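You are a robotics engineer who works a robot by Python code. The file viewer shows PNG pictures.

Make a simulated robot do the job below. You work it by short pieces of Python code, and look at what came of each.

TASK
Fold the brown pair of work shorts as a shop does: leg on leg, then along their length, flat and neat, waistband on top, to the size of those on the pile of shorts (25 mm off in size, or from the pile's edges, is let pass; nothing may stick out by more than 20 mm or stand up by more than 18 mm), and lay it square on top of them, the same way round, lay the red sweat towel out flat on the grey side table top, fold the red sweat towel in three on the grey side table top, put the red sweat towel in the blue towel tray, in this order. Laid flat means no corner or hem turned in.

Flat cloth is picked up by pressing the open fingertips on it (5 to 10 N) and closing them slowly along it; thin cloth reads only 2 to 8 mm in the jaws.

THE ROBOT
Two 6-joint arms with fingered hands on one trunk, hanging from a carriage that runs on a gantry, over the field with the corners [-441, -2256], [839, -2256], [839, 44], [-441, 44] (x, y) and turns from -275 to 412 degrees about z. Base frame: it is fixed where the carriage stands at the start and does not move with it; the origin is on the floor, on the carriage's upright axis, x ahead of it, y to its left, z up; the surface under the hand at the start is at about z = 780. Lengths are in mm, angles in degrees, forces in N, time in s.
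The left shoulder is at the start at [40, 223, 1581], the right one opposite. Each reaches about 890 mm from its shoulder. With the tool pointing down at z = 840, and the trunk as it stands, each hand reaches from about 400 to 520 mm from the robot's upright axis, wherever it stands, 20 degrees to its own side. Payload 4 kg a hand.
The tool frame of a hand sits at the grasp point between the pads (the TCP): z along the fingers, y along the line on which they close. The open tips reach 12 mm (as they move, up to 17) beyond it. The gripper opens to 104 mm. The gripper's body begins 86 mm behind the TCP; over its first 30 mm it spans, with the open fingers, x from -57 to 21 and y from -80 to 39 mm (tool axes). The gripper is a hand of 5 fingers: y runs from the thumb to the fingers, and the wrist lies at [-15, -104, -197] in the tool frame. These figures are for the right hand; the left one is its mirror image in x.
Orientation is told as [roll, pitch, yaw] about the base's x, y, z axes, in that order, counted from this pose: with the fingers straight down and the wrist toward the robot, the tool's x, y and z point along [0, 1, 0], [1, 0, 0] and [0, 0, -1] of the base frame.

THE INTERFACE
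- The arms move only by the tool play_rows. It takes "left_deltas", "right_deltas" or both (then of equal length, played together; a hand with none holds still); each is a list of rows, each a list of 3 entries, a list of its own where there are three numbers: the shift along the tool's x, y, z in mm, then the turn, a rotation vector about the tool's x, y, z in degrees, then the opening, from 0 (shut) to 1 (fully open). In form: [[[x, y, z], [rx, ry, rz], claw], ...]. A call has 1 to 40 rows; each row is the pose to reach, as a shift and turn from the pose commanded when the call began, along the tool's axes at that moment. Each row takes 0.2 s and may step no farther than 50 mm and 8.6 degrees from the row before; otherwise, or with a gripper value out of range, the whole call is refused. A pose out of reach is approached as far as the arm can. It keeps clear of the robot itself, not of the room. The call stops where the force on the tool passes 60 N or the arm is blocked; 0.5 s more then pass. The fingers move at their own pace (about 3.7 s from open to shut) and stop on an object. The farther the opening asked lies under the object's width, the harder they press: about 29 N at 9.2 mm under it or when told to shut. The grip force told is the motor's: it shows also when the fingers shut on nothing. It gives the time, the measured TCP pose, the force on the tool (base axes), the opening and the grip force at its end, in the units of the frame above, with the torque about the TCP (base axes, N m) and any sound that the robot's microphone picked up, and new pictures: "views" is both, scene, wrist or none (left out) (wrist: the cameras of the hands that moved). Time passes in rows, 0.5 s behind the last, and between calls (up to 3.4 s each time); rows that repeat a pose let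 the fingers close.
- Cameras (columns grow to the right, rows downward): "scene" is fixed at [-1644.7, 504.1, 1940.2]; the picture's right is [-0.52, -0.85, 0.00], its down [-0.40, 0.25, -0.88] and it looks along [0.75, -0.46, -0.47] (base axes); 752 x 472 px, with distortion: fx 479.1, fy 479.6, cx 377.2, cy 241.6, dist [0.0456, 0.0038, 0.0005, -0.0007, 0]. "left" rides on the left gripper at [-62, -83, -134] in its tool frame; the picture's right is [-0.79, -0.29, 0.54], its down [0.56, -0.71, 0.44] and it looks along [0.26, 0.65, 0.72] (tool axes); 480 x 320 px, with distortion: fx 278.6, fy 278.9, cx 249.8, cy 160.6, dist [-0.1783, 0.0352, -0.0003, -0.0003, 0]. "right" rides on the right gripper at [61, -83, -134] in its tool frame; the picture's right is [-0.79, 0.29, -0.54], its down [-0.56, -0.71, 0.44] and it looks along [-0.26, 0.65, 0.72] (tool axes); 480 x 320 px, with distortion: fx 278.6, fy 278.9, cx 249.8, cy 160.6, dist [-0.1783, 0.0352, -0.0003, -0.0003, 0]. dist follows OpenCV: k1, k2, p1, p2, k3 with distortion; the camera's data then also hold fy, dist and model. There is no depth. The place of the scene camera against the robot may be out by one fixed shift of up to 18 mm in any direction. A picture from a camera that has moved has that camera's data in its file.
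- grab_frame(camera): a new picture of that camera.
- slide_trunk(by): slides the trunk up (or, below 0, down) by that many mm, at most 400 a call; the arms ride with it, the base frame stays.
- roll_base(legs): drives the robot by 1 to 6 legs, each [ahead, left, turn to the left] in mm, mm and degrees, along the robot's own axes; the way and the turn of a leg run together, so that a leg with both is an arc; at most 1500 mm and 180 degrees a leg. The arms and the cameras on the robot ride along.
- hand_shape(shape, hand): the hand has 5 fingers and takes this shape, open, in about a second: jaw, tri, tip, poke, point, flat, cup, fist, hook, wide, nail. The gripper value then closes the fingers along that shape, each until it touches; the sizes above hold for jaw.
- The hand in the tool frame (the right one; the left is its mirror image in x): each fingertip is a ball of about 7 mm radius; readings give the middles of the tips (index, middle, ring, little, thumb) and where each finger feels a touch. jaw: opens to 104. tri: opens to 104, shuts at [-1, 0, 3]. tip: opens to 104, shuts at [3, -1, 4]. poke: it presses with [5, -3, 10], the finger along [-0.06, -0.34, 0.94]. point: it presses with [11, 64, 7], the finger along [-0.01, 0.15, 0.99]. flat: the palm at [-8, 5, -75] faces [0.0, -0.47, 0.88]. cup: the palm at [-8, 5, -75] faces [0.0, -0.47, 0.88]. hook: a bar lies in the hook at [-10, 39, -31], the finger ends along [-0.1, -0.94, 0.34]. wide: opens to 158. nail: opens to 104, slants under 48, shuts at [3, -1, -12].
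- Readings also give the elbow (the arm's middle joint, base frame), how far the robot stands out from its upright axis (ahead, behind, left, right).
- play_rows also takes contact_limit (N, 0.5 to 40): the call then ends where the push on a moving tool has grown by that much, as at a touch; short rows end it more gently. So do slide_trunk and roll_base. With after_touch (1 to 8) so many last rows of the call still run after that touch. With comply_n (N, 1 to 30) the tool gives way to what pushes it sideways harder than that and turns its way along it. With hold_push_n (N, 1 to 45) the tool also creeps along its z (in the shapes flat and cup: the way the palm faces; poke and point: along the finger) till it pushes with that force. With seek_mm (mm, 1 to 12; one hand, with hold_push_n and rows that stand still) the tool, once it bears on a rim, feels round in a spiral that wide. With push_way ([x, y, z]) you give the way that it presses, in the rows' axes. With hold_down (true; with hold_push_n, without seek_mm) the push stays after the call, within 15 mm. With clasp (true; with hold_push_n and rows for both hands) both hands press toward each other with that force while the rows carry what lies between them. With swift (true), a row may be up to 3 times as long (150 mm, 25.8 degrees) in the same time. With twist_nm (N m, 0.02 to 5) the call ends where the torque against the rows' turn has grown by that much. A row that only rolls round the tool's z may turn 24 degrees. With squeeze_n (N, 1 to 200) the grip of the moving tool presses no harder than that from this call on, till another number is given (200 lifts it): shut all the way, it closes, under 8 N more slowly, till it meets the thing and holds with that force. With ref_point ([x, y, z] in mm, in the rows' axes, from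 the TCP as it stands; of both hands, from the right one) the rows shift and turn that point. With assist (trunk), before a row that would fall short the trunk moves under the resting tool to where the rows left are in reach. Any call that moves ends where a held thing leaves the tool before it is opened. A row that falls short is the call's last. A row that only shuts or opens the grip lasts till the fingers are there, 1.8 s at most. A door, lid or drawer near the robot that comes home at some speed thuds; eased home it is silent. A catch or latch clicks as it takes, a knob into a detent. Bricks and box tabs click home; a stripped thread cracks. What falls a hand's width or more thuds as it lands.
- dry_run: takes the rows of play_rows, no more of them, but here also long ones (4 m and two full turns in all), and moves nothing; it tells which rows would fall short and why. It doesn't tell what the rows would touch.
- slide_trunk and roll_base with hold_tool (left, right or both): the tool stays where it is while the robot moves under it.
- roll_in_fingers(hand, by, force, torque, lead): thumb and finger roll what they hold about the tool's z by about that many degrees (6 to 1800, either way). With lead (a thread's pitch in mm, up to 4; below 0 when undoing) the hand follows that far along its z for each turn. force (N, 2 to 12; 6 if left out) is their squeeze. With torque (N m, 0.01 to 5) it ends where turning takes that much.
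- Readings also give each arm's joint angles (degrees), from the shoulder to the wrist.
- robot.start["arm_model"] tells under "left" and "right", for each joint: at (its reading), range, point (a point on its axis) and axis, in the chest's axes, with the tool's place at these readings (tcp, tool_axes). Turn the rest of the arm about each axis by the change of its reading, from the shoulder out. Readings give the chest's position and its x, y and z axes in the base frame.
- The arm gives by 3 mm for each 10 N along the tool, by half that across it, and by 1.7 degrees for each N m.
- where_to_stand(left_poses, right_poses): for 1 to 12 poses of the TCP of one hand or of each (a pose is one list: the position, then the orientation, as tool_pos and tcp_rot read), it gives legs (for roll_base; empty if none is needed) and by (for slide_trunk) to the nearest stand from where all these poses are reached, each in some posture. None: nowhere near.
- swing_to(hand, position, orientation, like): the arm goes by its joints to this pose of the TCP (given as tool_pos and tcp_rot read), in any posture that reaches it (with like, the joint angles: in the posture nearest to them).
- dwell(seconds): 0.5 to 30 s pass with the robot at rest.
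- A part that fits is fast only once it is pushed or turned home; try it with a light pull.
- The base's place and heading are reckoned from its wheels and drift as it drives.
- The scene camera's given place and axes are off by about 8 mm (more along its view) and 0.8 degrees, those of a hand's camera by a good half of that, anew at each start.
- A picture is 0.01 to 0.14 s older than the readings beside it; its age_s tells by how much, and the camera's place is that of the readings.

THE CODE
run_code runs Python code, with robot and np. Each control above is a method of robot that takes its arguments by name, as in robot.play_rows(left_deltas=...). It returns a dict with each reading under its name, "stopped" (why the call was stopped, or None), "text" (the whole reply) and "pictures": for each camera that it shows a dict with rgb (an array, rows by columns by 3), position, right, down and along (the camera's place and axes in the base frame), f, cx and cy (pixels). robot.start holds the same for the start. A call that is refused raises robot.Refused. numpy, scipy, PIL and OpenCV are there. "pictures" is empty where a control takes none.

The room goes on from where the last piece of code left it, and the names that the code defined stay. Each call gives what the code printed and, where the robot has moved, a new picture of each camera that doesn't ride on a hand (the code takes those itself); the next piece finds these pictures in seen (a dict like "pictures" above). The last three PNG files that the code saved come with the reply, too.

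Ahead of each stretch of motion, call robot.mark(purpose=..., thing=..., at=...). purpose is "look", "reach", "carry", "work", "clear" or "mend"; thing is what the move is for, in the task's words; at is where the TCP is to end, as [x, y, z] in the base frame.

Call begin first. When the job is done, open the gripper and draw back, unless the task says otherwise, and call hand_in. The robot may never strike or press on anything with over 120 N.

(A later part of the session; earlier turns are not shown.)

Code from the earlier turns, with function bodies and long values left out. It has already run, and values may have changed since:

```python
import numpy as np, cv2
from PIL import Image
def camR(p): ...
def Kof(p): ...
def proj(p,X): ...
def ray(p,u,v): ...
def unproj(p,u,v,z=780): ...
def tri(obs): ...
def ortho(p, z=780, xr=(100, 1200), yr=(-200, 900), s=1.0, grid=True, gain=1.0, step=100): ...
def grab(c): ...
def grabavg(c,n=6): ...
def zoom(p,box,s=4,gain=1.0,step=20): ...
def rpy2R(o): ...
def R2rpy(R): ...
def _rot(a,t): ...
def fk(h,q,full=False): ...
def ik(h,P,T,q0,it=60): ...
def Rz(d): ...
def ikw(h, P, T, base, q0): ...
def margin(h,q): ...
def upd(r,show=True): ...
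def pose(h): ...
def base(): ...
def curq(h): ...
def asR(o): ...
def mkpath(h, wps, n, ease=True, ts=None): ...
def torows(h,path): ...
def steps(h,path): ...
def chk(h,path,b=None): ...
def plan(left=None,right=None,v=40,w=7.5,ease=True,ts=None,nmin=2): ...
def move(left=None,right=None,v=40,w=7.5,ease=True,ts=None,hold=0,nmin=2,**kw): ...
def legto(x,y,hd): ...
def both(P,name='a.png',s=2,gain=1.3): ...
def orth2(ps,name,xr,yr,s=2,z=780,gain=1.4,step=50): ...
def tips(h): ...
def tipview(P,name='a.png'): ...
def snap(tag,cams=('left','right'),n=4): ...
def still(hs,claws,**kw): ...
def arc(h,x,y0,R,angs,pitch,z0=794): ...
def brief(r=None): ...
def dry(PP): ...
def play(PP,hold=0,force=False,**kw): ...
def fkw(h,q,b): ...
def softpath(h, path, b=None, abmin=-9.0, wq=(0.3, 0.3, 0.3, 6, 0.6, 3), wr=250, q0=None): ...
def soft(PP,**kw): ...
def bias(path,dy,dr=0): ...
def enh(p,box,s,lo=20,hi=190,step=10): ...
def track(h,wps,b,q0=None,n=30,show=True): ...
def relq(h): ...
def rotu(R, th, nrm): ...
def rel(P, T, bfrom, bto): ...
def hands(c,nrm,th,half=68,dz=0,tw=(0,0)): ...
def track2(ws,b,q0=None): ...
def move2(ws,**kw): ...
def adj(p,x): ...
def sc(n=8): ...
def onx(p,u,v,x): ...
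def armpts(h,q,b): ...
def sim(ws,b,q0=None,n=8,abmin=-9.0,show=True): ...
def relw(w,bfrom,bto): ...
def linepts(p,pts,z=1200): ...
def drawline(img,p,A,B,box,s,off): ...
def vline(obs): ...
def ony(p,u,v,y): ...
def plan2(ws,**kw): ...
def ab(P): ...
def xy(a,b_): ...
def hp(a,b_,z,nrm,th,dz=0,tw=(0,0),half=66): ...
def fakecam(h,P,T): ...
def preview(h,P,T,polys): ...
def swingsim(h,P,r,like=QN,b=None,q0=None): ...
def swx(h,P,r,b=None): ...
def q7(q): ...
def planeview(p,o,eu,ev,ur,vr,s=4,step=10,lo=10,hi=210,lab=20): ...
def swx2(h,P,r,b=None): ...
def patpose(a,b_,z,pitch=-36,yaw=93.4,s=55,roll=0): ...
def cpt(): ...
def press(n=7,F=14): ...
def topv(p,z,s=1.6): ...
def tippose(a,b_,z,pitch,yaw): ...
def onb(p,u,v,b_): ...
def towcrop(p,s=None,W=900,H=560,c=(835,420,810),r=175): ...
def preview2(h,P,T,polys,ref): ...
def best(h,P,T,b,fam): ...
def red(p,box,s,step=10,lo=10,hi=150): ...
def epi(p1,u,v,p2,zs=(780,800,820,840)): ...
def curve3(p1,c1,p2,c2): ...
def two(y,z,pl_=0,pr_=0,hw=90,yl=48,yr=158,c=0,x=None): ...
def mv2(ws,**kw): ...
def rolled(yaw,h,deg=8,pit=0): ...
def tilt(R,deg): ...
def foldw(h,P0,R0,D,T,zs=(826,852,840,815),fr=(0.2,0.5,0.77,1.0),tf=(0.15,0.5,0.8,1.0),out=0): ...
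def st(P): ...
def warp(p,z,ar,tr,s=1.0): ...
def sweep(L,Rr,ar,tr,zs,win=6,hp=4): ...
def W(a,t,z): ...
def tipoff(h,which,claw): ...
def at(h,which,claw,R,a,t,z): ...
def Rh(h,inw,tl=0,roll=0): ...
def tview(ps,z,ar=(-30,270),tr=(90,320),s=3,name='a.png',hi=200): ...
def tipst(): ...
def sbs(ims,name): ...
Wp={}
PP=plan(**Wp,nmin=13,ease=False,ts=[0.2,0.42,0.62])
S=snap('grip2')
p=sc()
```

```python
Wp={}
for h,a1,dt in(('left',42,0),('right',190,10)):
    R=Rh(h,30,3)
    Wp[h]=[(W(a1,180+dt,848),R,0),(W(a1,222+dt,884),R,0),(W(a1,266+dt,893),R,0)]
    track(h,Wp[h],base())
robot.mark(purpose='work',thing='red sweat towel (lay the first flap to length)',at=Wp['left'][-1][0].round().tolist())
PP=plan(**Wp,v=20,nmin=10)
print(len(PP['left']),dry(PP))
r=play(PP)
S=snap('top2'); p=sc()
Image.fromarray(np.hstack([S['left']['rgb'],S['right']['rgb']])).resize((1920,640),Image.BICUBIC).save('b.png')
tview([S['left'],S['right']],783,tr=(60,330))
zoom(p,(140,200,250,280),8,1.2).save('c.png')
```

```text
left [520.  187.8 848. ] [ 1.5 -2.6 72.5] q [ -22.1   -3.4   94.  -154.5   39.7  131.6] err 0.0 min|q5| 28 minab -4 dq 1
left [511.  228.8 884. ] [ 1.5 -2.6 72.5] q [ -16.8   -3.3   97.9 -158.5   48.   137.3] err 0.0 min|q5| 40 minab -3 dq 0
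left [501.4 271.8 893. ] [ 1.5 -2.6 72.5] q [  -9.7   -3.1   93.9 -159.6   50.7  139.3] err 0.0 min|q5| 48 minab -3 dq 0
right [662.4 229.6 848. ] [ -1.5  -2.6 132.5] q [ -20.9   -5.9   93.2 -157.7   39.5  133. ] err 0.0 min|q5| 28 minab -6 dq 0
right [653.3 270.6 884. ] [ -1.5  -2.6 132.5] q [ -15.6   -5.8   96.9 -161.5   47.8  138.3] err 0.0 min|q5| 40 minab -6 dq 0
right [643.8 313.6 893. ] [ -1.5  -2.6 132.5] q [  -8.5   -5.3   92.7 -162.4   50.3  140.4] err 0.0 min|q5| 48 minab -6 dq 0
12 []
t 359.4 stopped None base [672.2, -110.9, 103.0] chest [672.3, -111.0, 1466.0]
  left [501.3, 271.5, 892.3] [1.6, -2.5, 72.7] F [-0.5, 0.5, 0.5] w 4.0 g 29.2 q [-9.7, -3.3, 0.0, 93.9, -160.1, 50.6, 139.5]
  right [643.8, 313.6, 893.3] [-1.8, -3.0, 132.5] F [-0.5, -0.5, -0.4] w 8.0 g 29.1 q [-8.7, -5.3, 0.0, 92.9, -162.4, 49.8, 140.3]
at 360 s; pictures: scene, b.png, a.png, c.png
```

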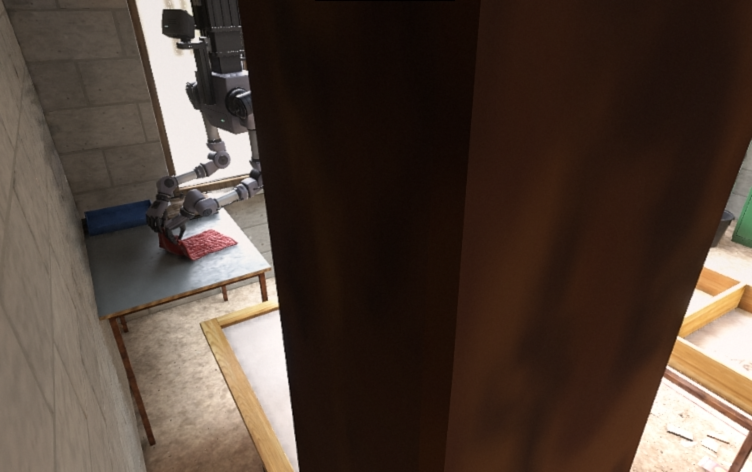

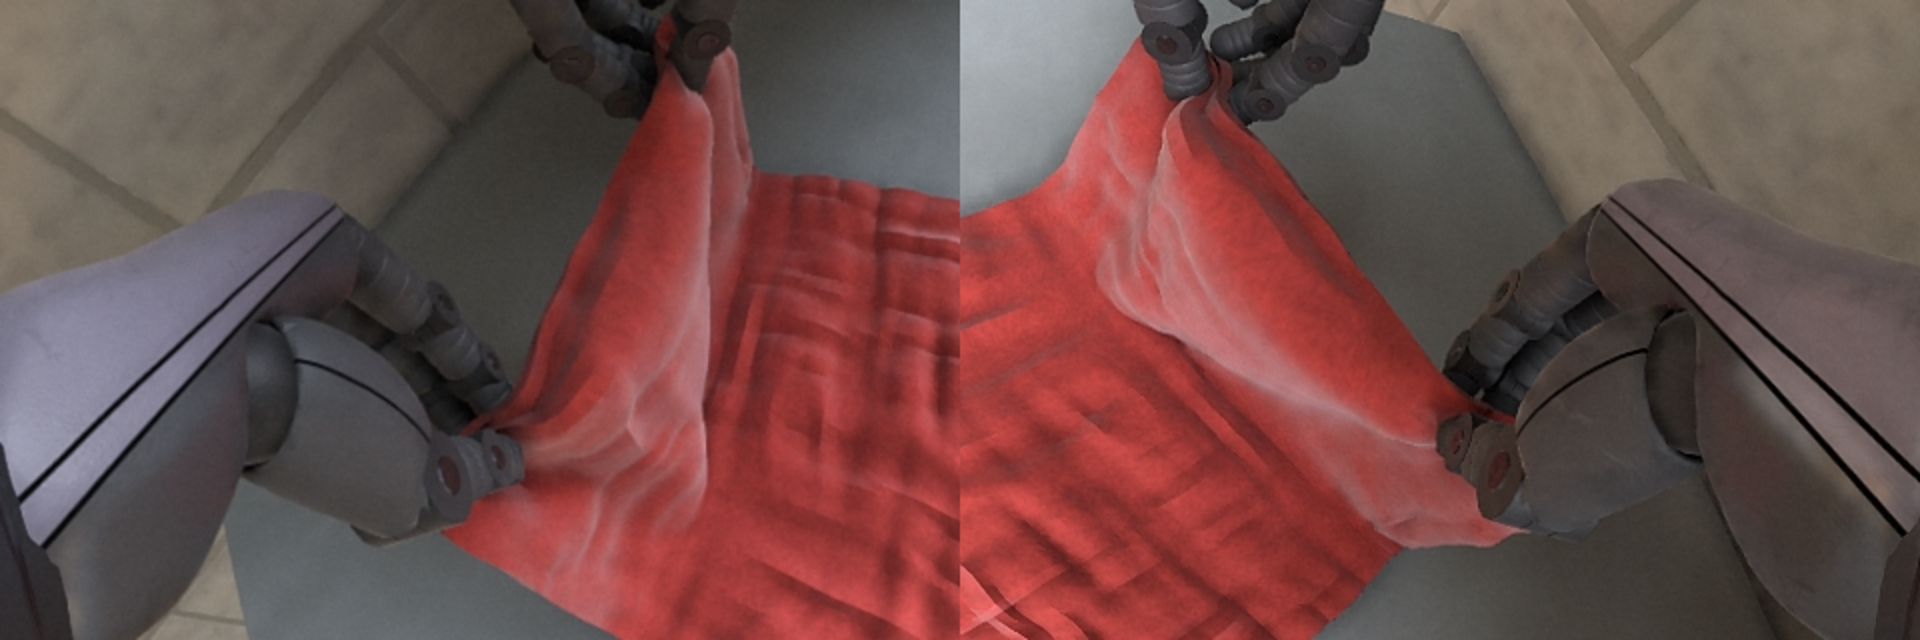

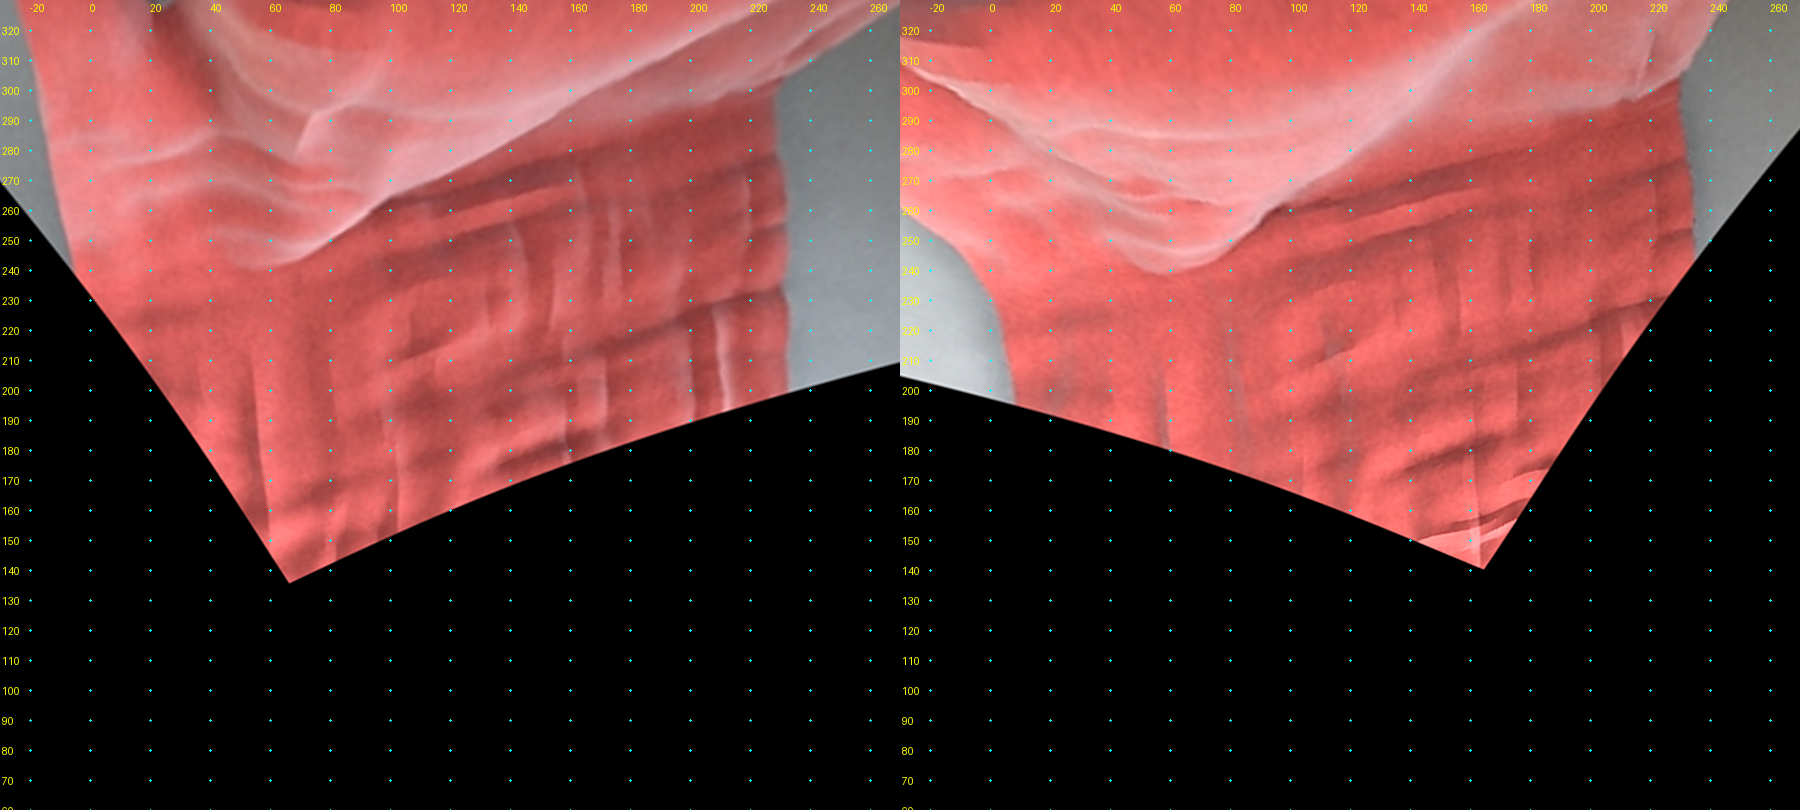

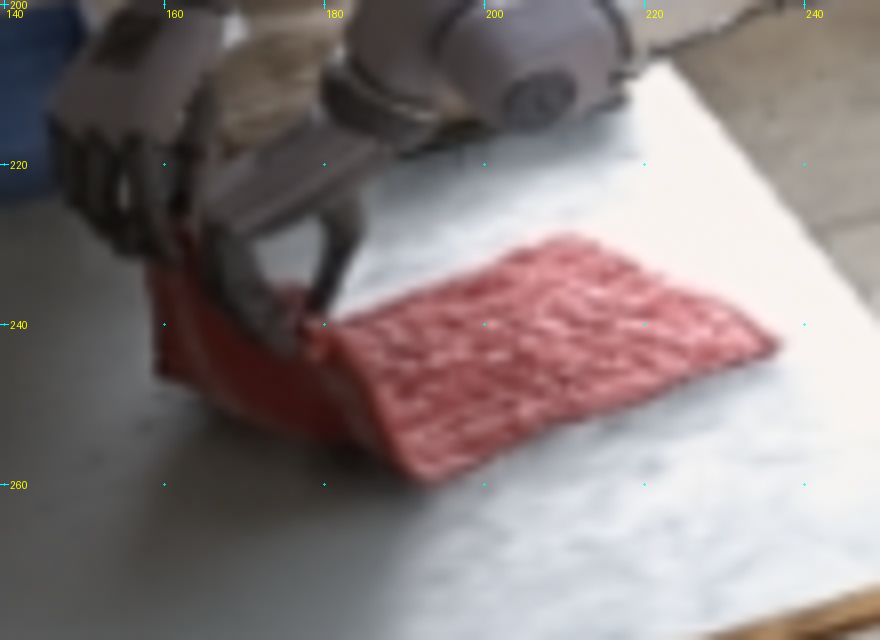

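```python
p=sc(16)
tview([p],783,tr=(-30,330),ar=(-40,280),s=2.5,name='a.png',hi=255)
red(p,(150,220,245,270),14,10,20,250).save('b.png')
```

```text
at 360 s; pictures: a.png, b.png
```

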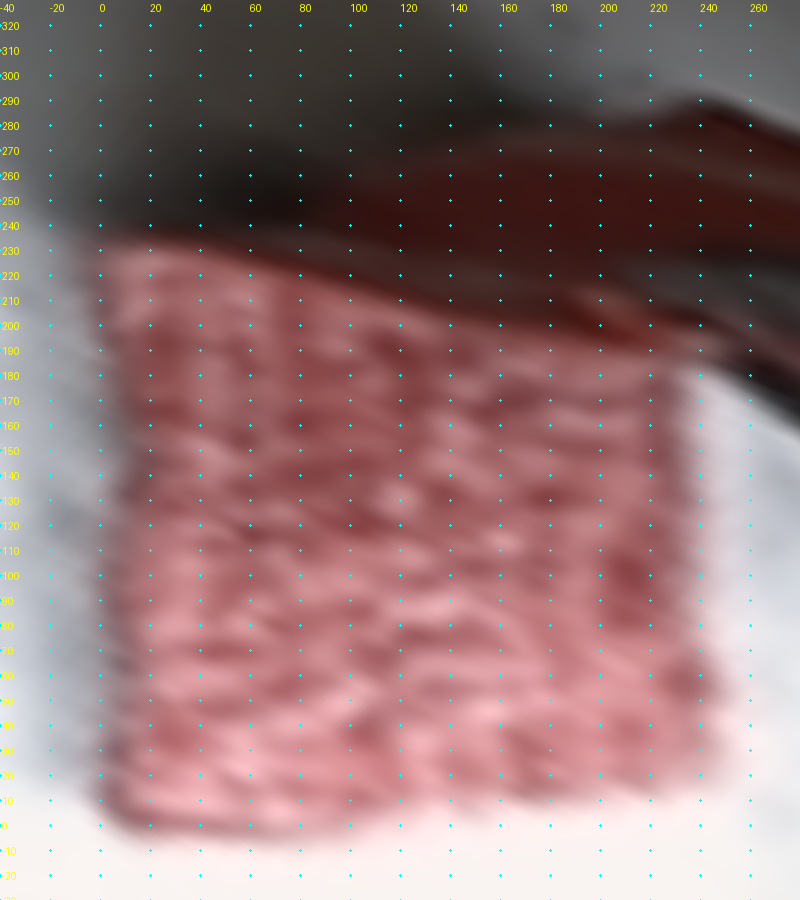

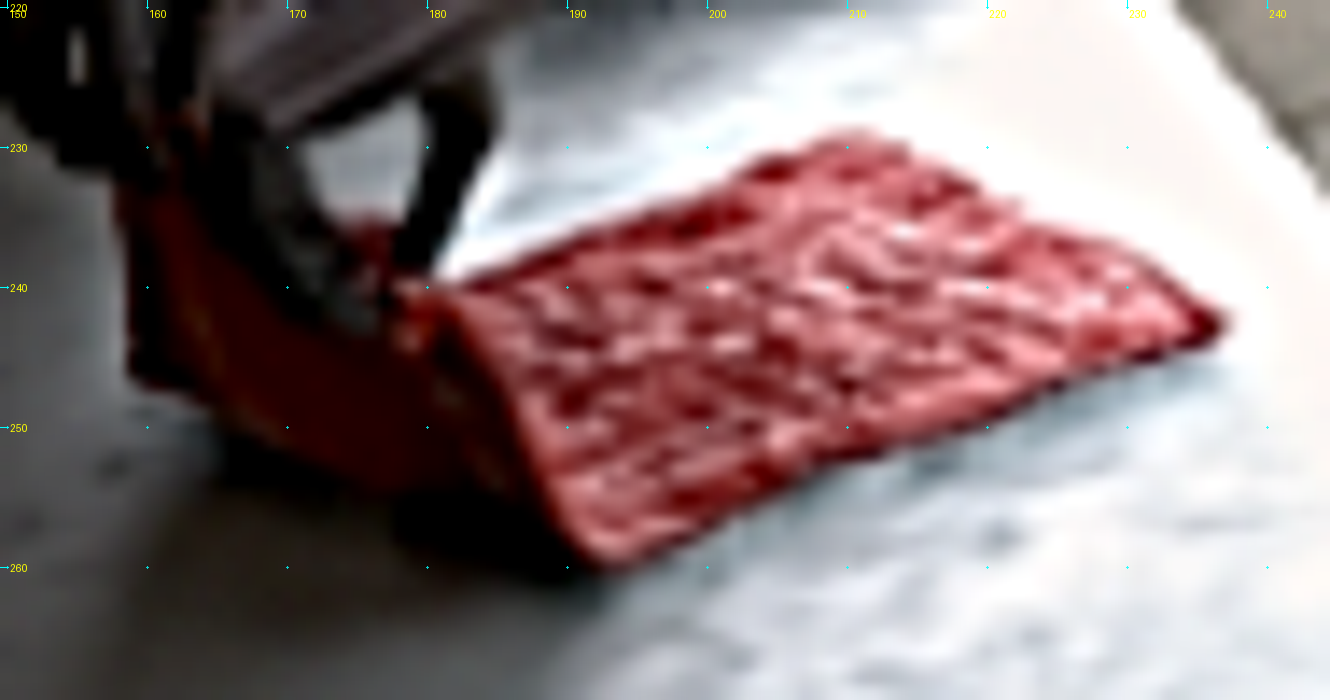

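```python
Wp={}
for h,a1,t1 in(('left',42,352),('right',190,360)):
    R=Rh(h,33,6)
    Wp[h]=[(W(a1,t1,866),R,0)]
    track(h,Wp[h],base())
robot.mark(purpose='work',thing='red sweat towel (pull the lower layer straight)',at=Wp['left'][-1][0].round().tolist())
PP=plan(**Wp,v=18,nmin=7)
print(len(PP['left']),dry(PP))
r=play(PP)
S=snap('pull2'); p=sc(12)
Image.fromarray(np.hstack([S['left']['rgb'],S['right']['rgb']])).resize((1920,640),Image.BICUBIC).save('b.png')
tview([p],783,tr=(-30,380),ar=(-40,280),s=2,name='a.png',hi=255)
zoom(p,(130,200,250,280),8,1.2).save('c.png')
```

```text
left [482.8 355.7 866. ] [ 3.3 -5.  69.4] q [   4.8   -2.2   71.7 -153.1   41.9  130.2] err 0.0 min|q5| 42 minab -3 dq 1
right [625.6 395.6 866. ] [ -3.3  -5.  135.6] q [   5.9   -3.7   70.4 -155.7   41.1  132.1] err 0.0 min|q5| 41 minab -5 dq 1
7 []
t 361.4 stopped None base [672.2, -110.9, 103.0] chest [672.4, -111.1, 1466.0]
  left [483.3, 356.0, 866.4] [3.1, -5.0, 69.4] F [-0.3, 0.4, 0.0] w 4.0 g 29.1 q [4.9, -2.3, 0.0, 71.6, -153.2, 42.1, 130.3]
  right [626.0, 395.1, 865.0] [-3.2, -4.6, 135.5] F [-0.7, -0.7, -0.5] w 8.0 g 29.0 q [6.0, -3.7, 0.0, 70.4, -156.2, 41.4, 132.8]
at 362 s; pictures: scene, b.png, a.png, c.png
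```

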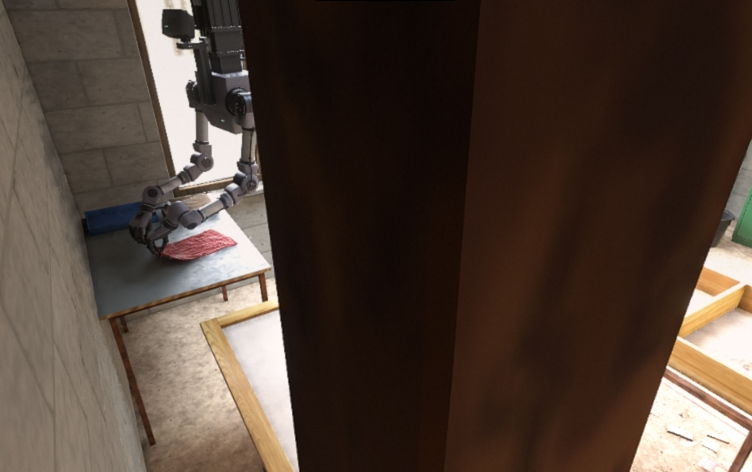

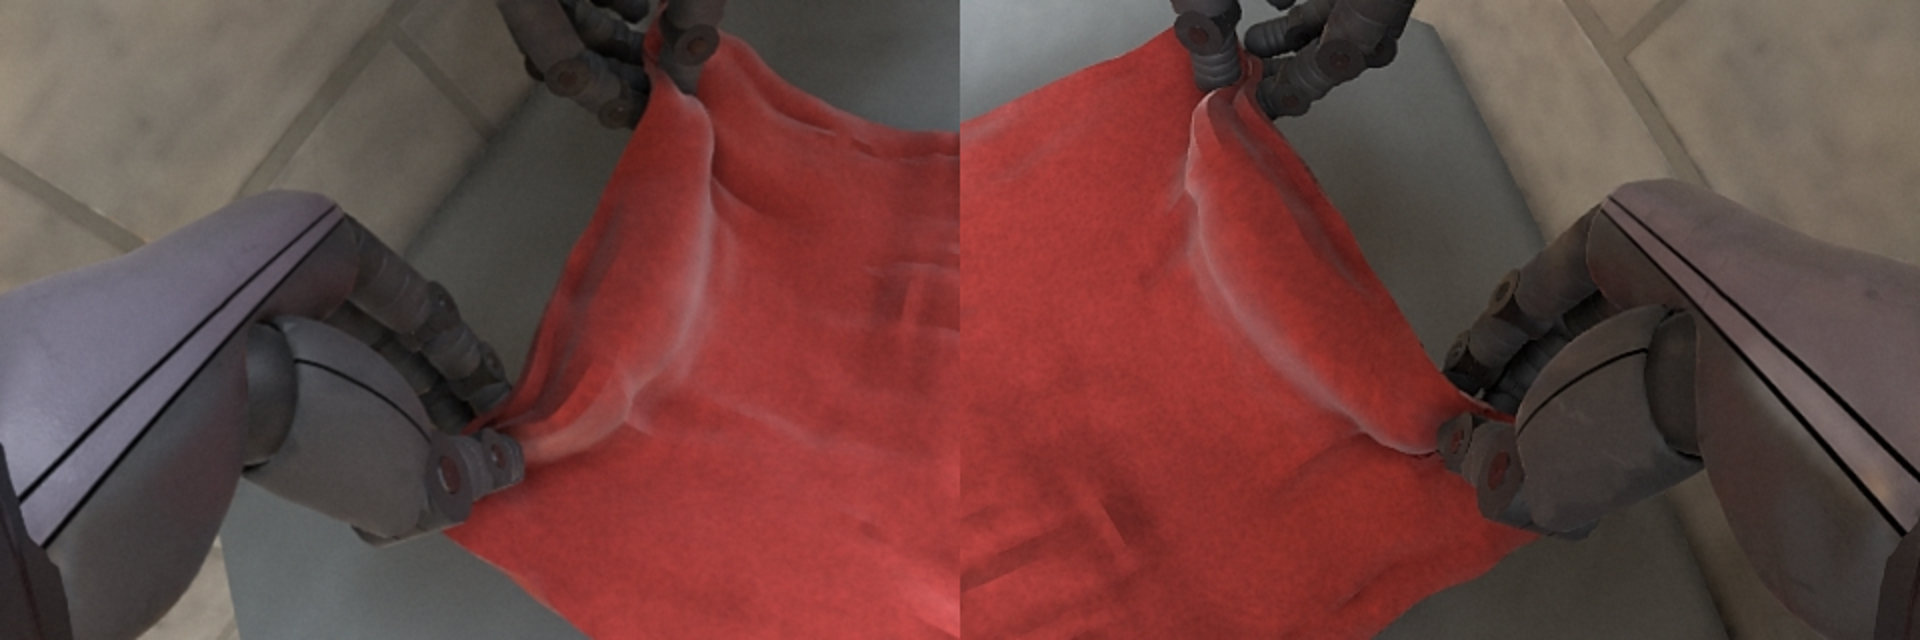

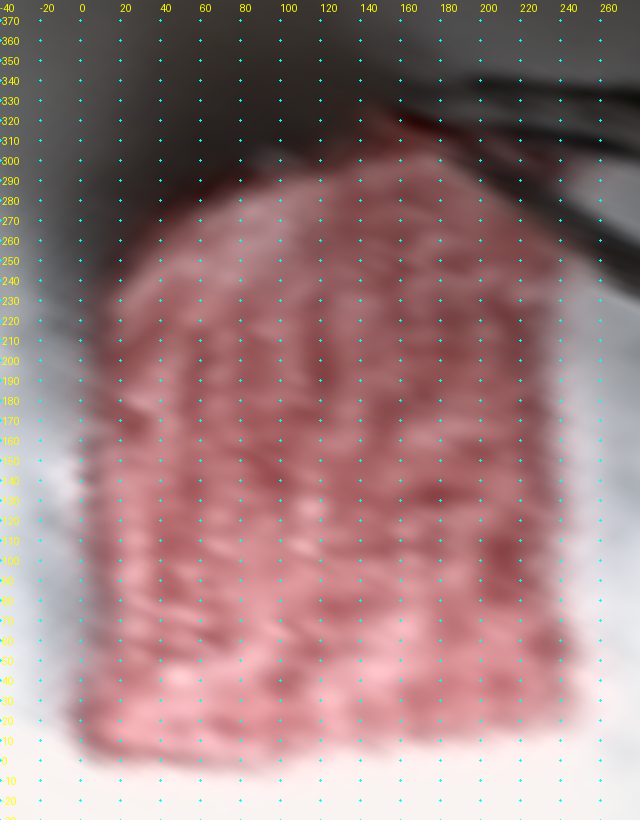

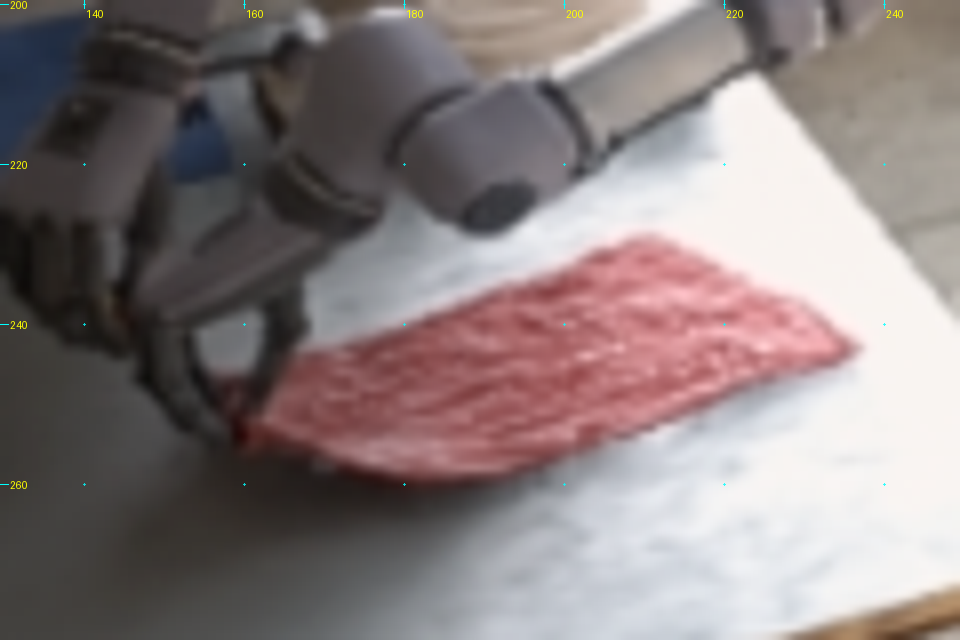

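```python
Wp={}
for h,a1,dt in(('left',42,0),('right',190,8)):
    Wp[h]=[(W(a1,310+dt,880),Rh(h,33,7),0),(W(a1,266+dt,884),Rh(h,33,9),0),(W(a1,222+dt,868),Rh(h,33,12),0),(W(a1,181+dt,834),Rh(h,33,15),0)]
    track(h,Wp[h],base())
robot.mark(purpose='work',thing='red sweat towel (fold the far third over)',at=Wp['left'][-1][0].round().tolist())
PP=plan(**Wp,v=19,nmin=12)
print(len(PP['left']),dry(PP))
r=play(PP)
S=snap('lay2'); p=sc(12)
Image.fromarray(np.hstack([S['left']['rgb'],S['right']['rgb']])).resize((1920,640),Image.BICUBIC).save('b.png')
tview([p],786,tr=(-30,330),ar=(-40,280),s=2,name='a.png',hi=255)
zoom(p,(140,200,250,280),8,1.2).save('c.png')
```

```text
left [491.9 314.7 880. ] [ 3.8 -5.9 69.3] q [  -3.4   -2.4   83.3 -154.2   44.2  131.4] err 0.0 min|q5| 42 minab -2 dq 0
left [501.4 271.8 884. ] [ 4.9 -7.5 69.2] q [ -11.8   -2.8   91.  -152.9   42.1  129. ] err 0.0 min|q5| 42 minab -3 dq 0
left [511.  228.8 868. ] [  6.6 -10.   68.9] q [ -19.6   -3.4   91.7 -146.2   33.6  119.8] err 0.0 min|q5| 34 minab -3 dq 0
left [519.8 188.8 834. ] [  8.3 -12.5  68.6] q [ -25.    -5.5   83.9 -126.2   22.2   95. ] err 0.1 min|q5| 22 minab -6 dq 1
right [634.7 354.6 880. ] [ -3.8  -5.9 135.7] q [  -2.4   -4.2   82.3 -157.    43.7  133. ] err 0.0 min|q5| 42 minab -4 dq 0
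right [644.2 311.6 884. ] [ -4.9  -7.5 135.8] q [ -10.9   -4.9   90.2 -155.9   41.6  130.4] err 0.0 min|q5| 42 minab -5 dq 0
right [653.7 268.7 868. ] [ -6.6 -10.  136.1] q [ -18.7   -5.7   91.  -149.5   33.2  121.5] err 0.0 min|q5| 33 minab -6 dq 0
right [662.6 228.6 834. ] [ -8.3 -12.5 136.4] q [ -24.1   -7.6   83.2 -129.7   21.3   97.2] err 0.1 min|q5| 21 minab -8 dq 1
14 []
t 364.9 stopped None base [672.2, -110.9, 103.0] chest [672.2, -110.9, 1466.0]
  left [518.6, 188.6, 833.0] [8.6, -12.5, 68.3] F [-0.6, 0.5, 0.6] w 3.6 g 28.9 q [-24.9, -5.5, 0.0, 83.6, -125.6, 22.1, 94.0]
  right [662.5, 229.0, 834.0] [-8.2, -12.5, 136.7] F [-0.3, -0.6, -0.2] w 5.2 g 29.0 q [-24.0, -7.4, 0.0, 83.2, -129.5, 21.6, 97.1]
at 365 s; pictures: scene, b.png, a.png, c.png
```

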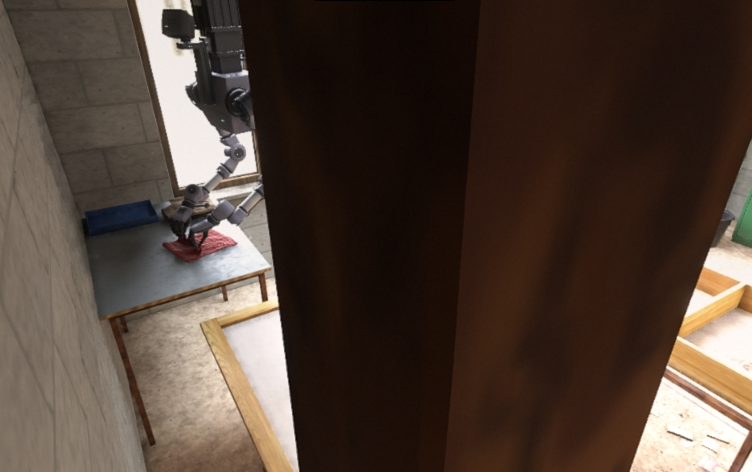

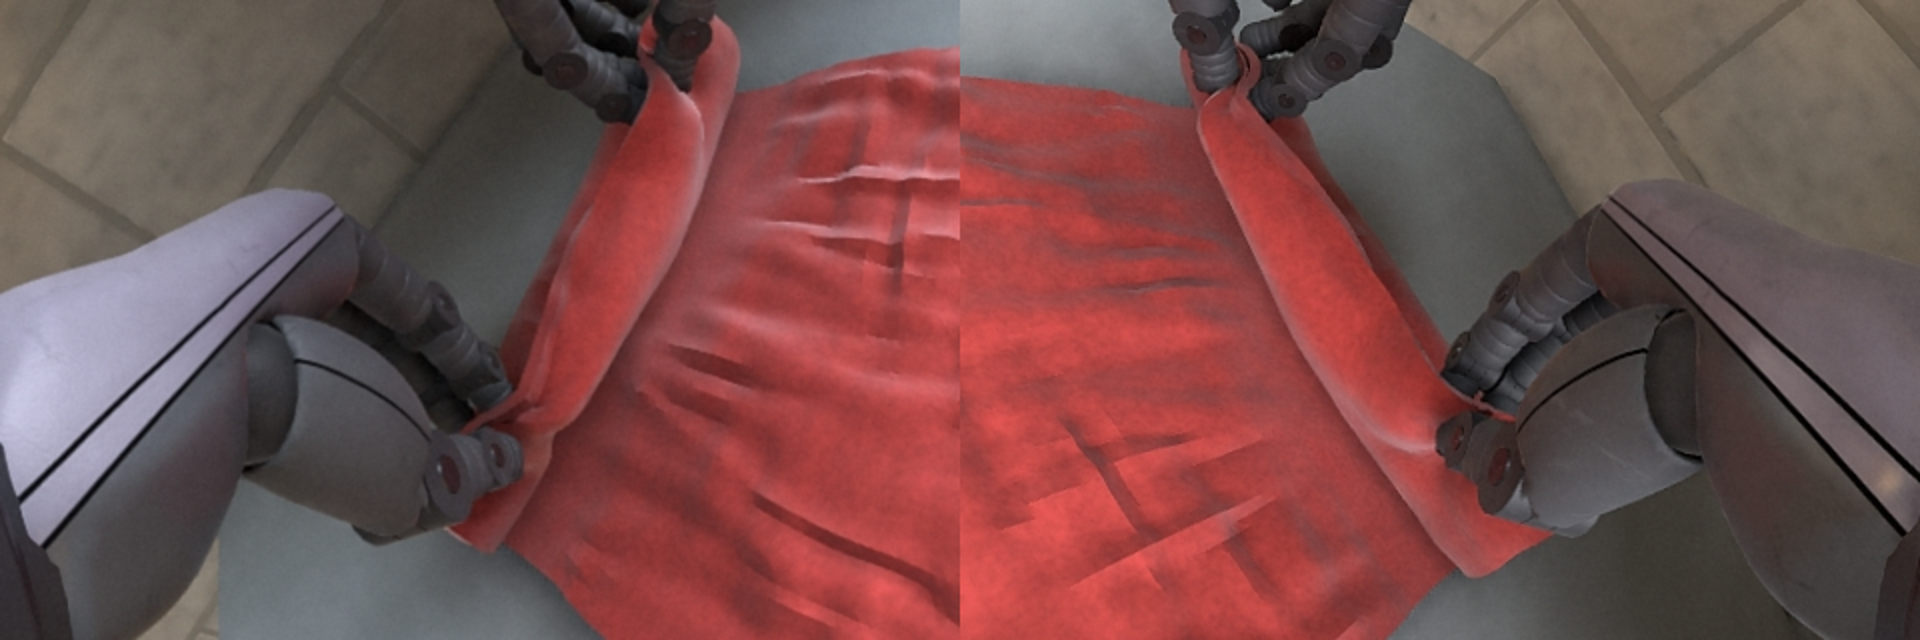

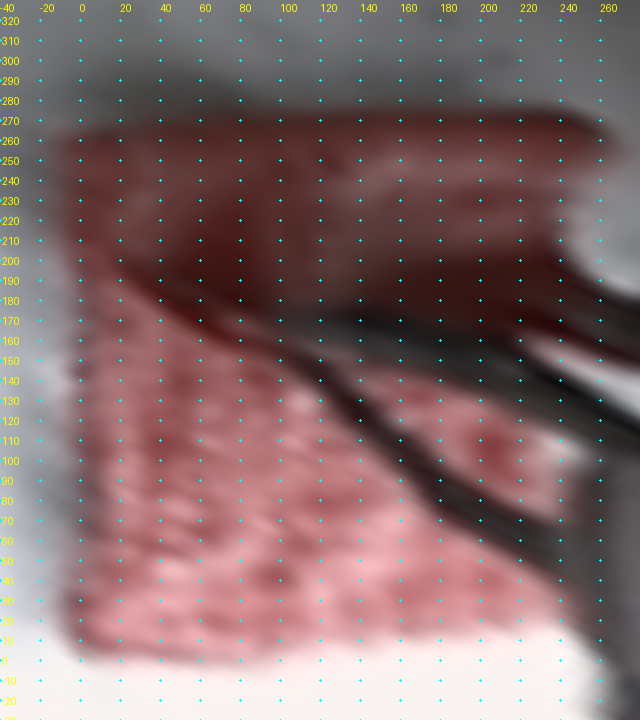

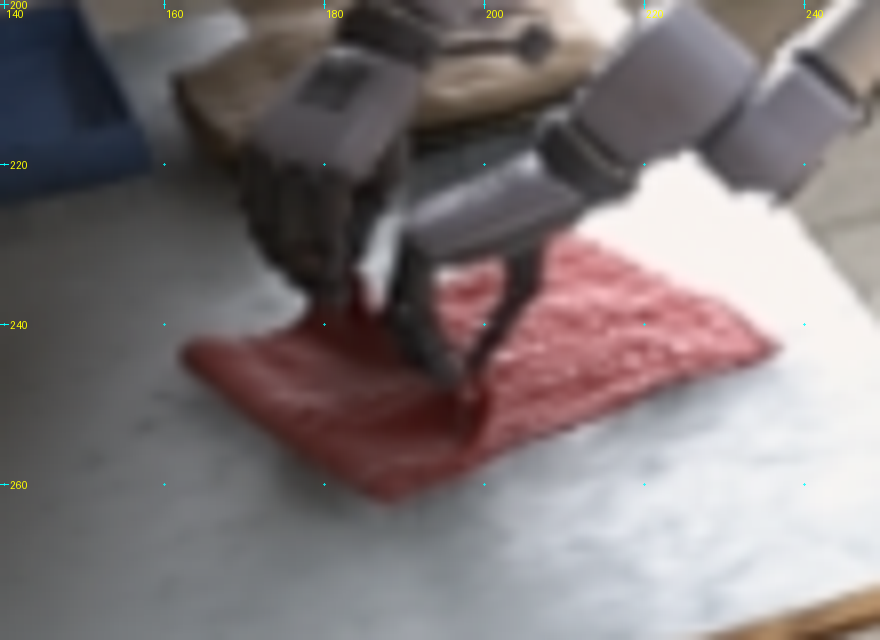

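```python
Wp={}
for h,a1,dt in(('left',42,0),('right',190,8)):
    Wp[h]=[(W(a1,169+dt,820),Rh(h,34,13),0),(W(a1,161+dt,808),Rh(h,35,12),0)]
    track(h,Wp[h],base())
robot.mark(purpose='work',thing='red sweat towel (lay the first flap down)',at=Wp['left'][-1][0].round().tolist())
PP=plan(**Wp,v=10,nmin=4)
print(len(PP['left']),dry(PP))
r=play(PP)
S=snap('lay3'); p=sc(12)
Image.fromarray(np.hstack([S['left']['rgb'],S['right']['rgb']])).resize((1920,640),Image.BICUBIC).save('b.png')
tview([S['left'],S['right']],795,tr=(90,300))
zoom(p,(150,210,245,275),10,1.2).save('c.png'); tipst()
```

```text
left [522.4 177.1 820. ] [  7.4 -10.7  67.8] q [ -25.    -5.2   82.  -126.1   22.7   94.5] err 0.0 min|q5| 22 minab -5 dq 0
left [524.2 169.3 808. ] [ 7.  -9.8 66.9] q [ -24.7   -5.1   79.6 -123.8   22.5   91.2] err 0.0 min|q5| 23 minab -5 dq 0
right [665.2 216.9 820. ] [ -7.4 -10.7 137.2] q [ -24.1   -7.2   81.3 -129.5   21.8   96.6] err 0.0 min|q5| 22 minab -7 dq 0
right [666.9 209.1 808. ] [ -7.   -9.8 138.1] q [ -23.8   -7.1   78.8 -127.1   21.5   93.4] err 0.0 min|q5| 22 minab -7 dq 0
5 []
t 366.3 stopped None base [672.2, -110.9, 103.0] chest [672.3, -111.0, 1466.0]
  left [525.0, 169.4, 808.9] [6.9, -10.0, 66.9] F [-0.4, 0.6, 0.5] w 3.6 g 29.2 q [-24.8, -5.3, 0.0, 79.7, -123.5, 22.6, 90.9]
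  right [666.9, 208.7, 808.1] [-7.1, -10.1, 137.9] F [-0.3, -0.4, 0.0] w 5.2 g 29.4 q [-24.0, -7.3, 0.0, 78.7, -126.0, 20.9, 92.2]
left [(53, 166, 805), (41, 175, 808), (24, 179, 812), (9, 186, 828), (39, 156, 807)]
right [(176, 176, 805), (192, 183, 808), (208, 186, 812), (223, 195, 826), (189, 168, 810)]
at 367 s; pictures: scene, b.png, a.png, c.png
```

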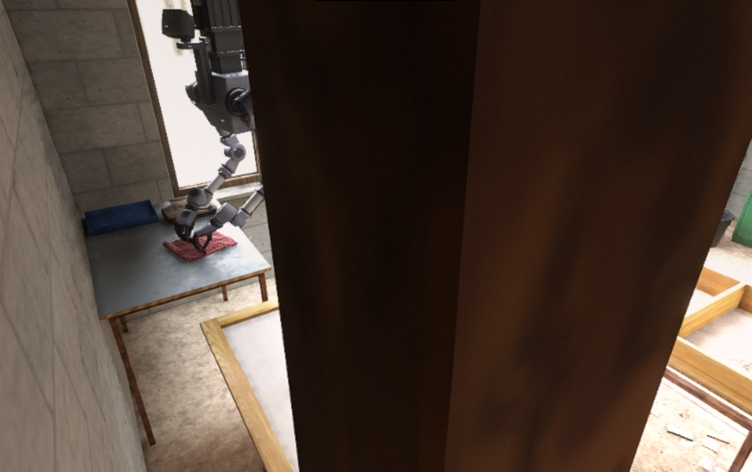

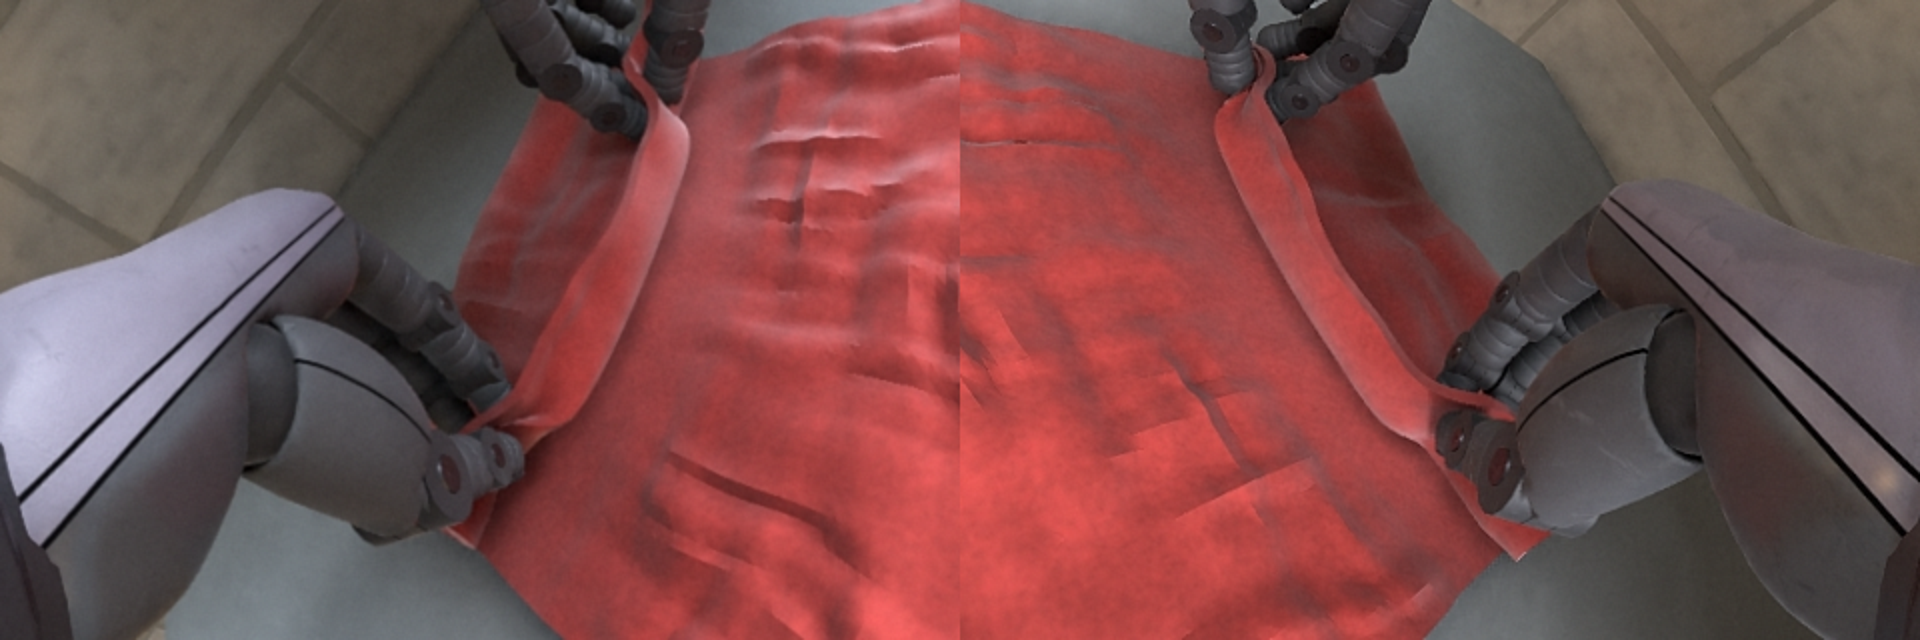

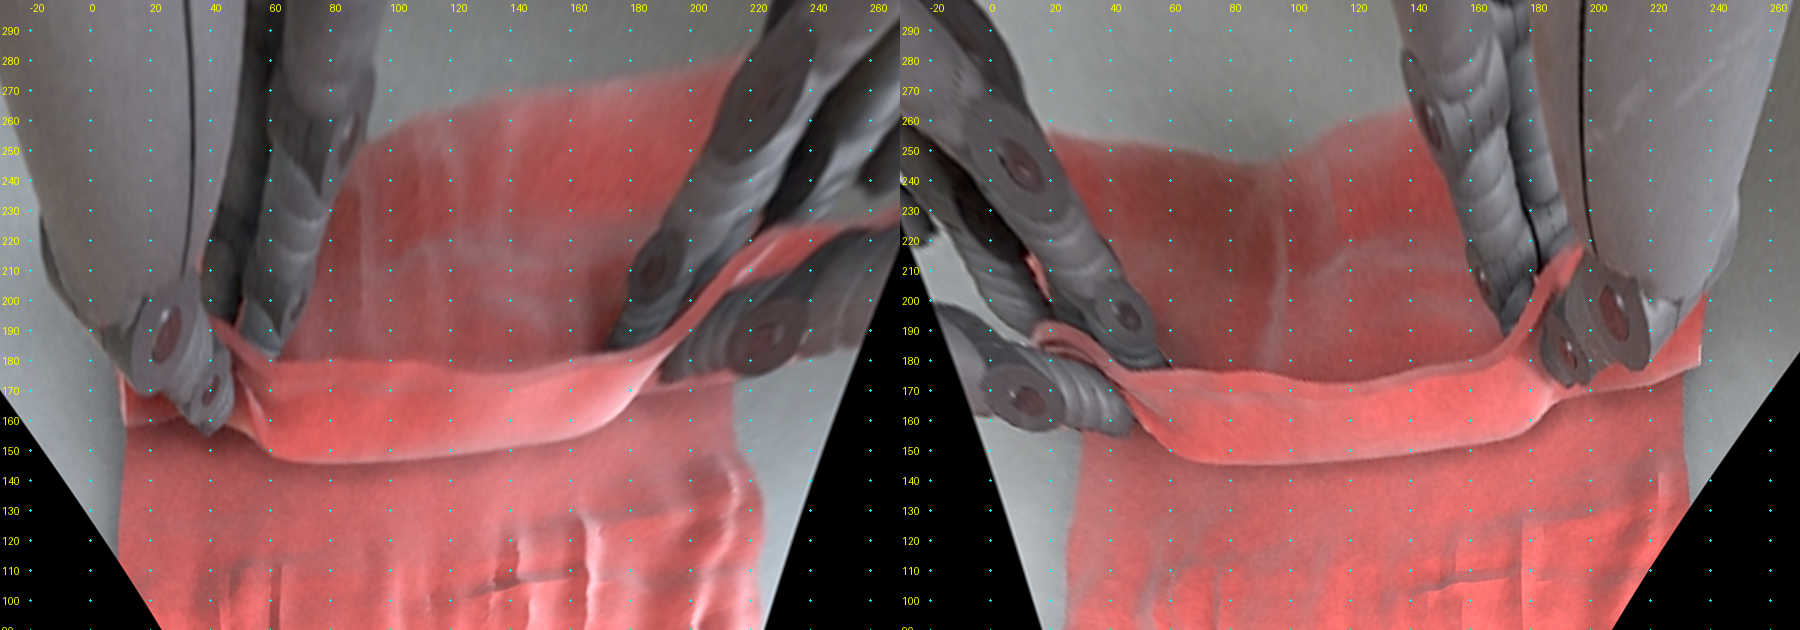

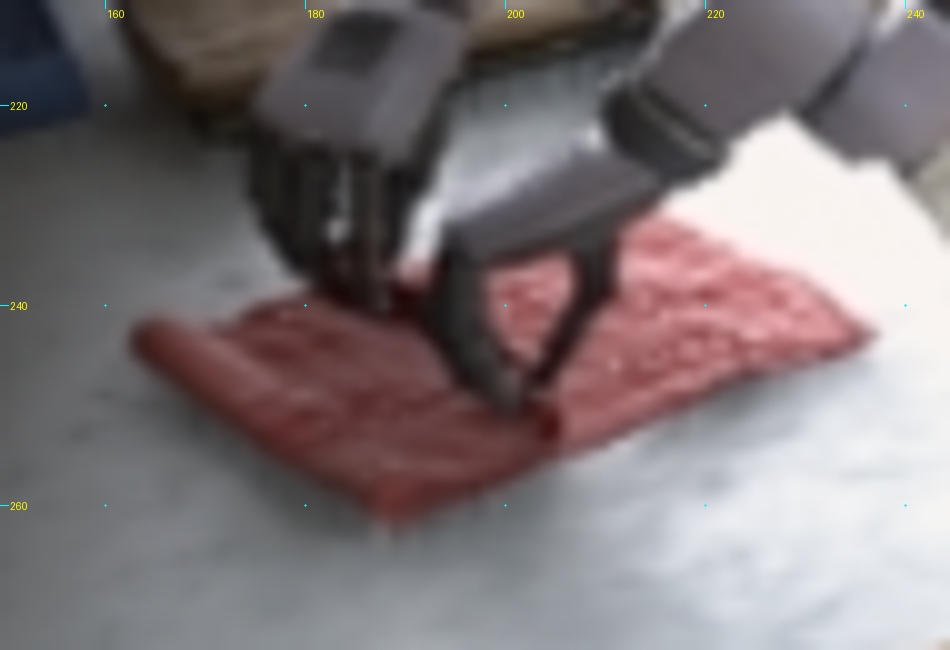

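```python
Wp={}
for h,a1,t1 in(('left',54,166),('right',176,175)):
    Wp[h]=[at(h,'index',0.12,Rh(h,35,11),a1,t1,806),at(h,'index',0.42,Rh(h,35,4),a1,t1-10,809)]
    track(h,Wp[h],base())
robot.mark(purpose='clear',thing='red sweat towel (let go of the first flap)',at=Wp['left'][-1][0].round().tolist())
PP=plan(**Wp,nmin=9,ease=False,ts=[0.14,0.42])
r=play(PP)
S=snap('rel3'); p=sc(12)
Image.fromarray(np.hstack([S['left']['rgb'],S['right']['rgb']])).resize((1920,640),Image.BICUBIC).save('b.png')
tview([S['left'],S['right']],788,tr=(60,300))
zoom(p,(150,210,245,275),10,1.2).save('c.png'); tipst()
```

```text
left [521.8 166.7 808.5] [ 6.4 -9.  67. ] q [ -24.7   -4.3   80.6 -126.7   23.7   95.3] err 0.0 min|q5| 23 minab -5 dq 0
left [517.9 142.9 811.5] [ 2.3 -3.3 67.4] q [ -25.9   -1.4   86.8 -140.4   32.2  114.1] err 0.0 min|q5| 24 minab -4 dq 1
right [668.  208.3 808.5] [ -6.4  -9.  138. ] q [ -23.7   -6.6   79.8 -130.6   22.8   97.7] err 0.2 min|q5| 21 minab -7 dq 0
right [681.5 188.4 811.5] [ -2.3  -3.3 137.6] q [ -24.9   -3.9   86.3 -144.3   31.8  116.2] err 0.0 min|q5| 23 minab -6 dq 1
t 368.8 stopped None base [672.2, -110.9, 103.0] chest [672.3, -110.8, 1465.9]
  left [517.5, 143.0, 811.0] [2.2, -3.1, 67.5] F [-0.5, 0.4, 0.4] w 40.8 g 0.1 q [-25.8, -1.3, 0.0, 86.9, -140.8, 32.4, 114.5]
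  right [681.4, 188.7, 811.0] [-2.3, -3.2, 137.6] F [-0.9, -0.2, -0.5] w 41.2 g 0.0 q [-24.9, -3.9, 0.0, 86.3, -144.5, 31.9, 116.4]
left [(52, 155, 808), (38, 166, 808), (23, 176, 813), (6, 187, 826), (13, 113, 807)]
right [(176, 165, 808), (191, 176, 809), (206, 185, 814), (224, 197, 827), (217, 123, 806)]
at 369 s; pictures: scene, b.png, a.png, c.png
```

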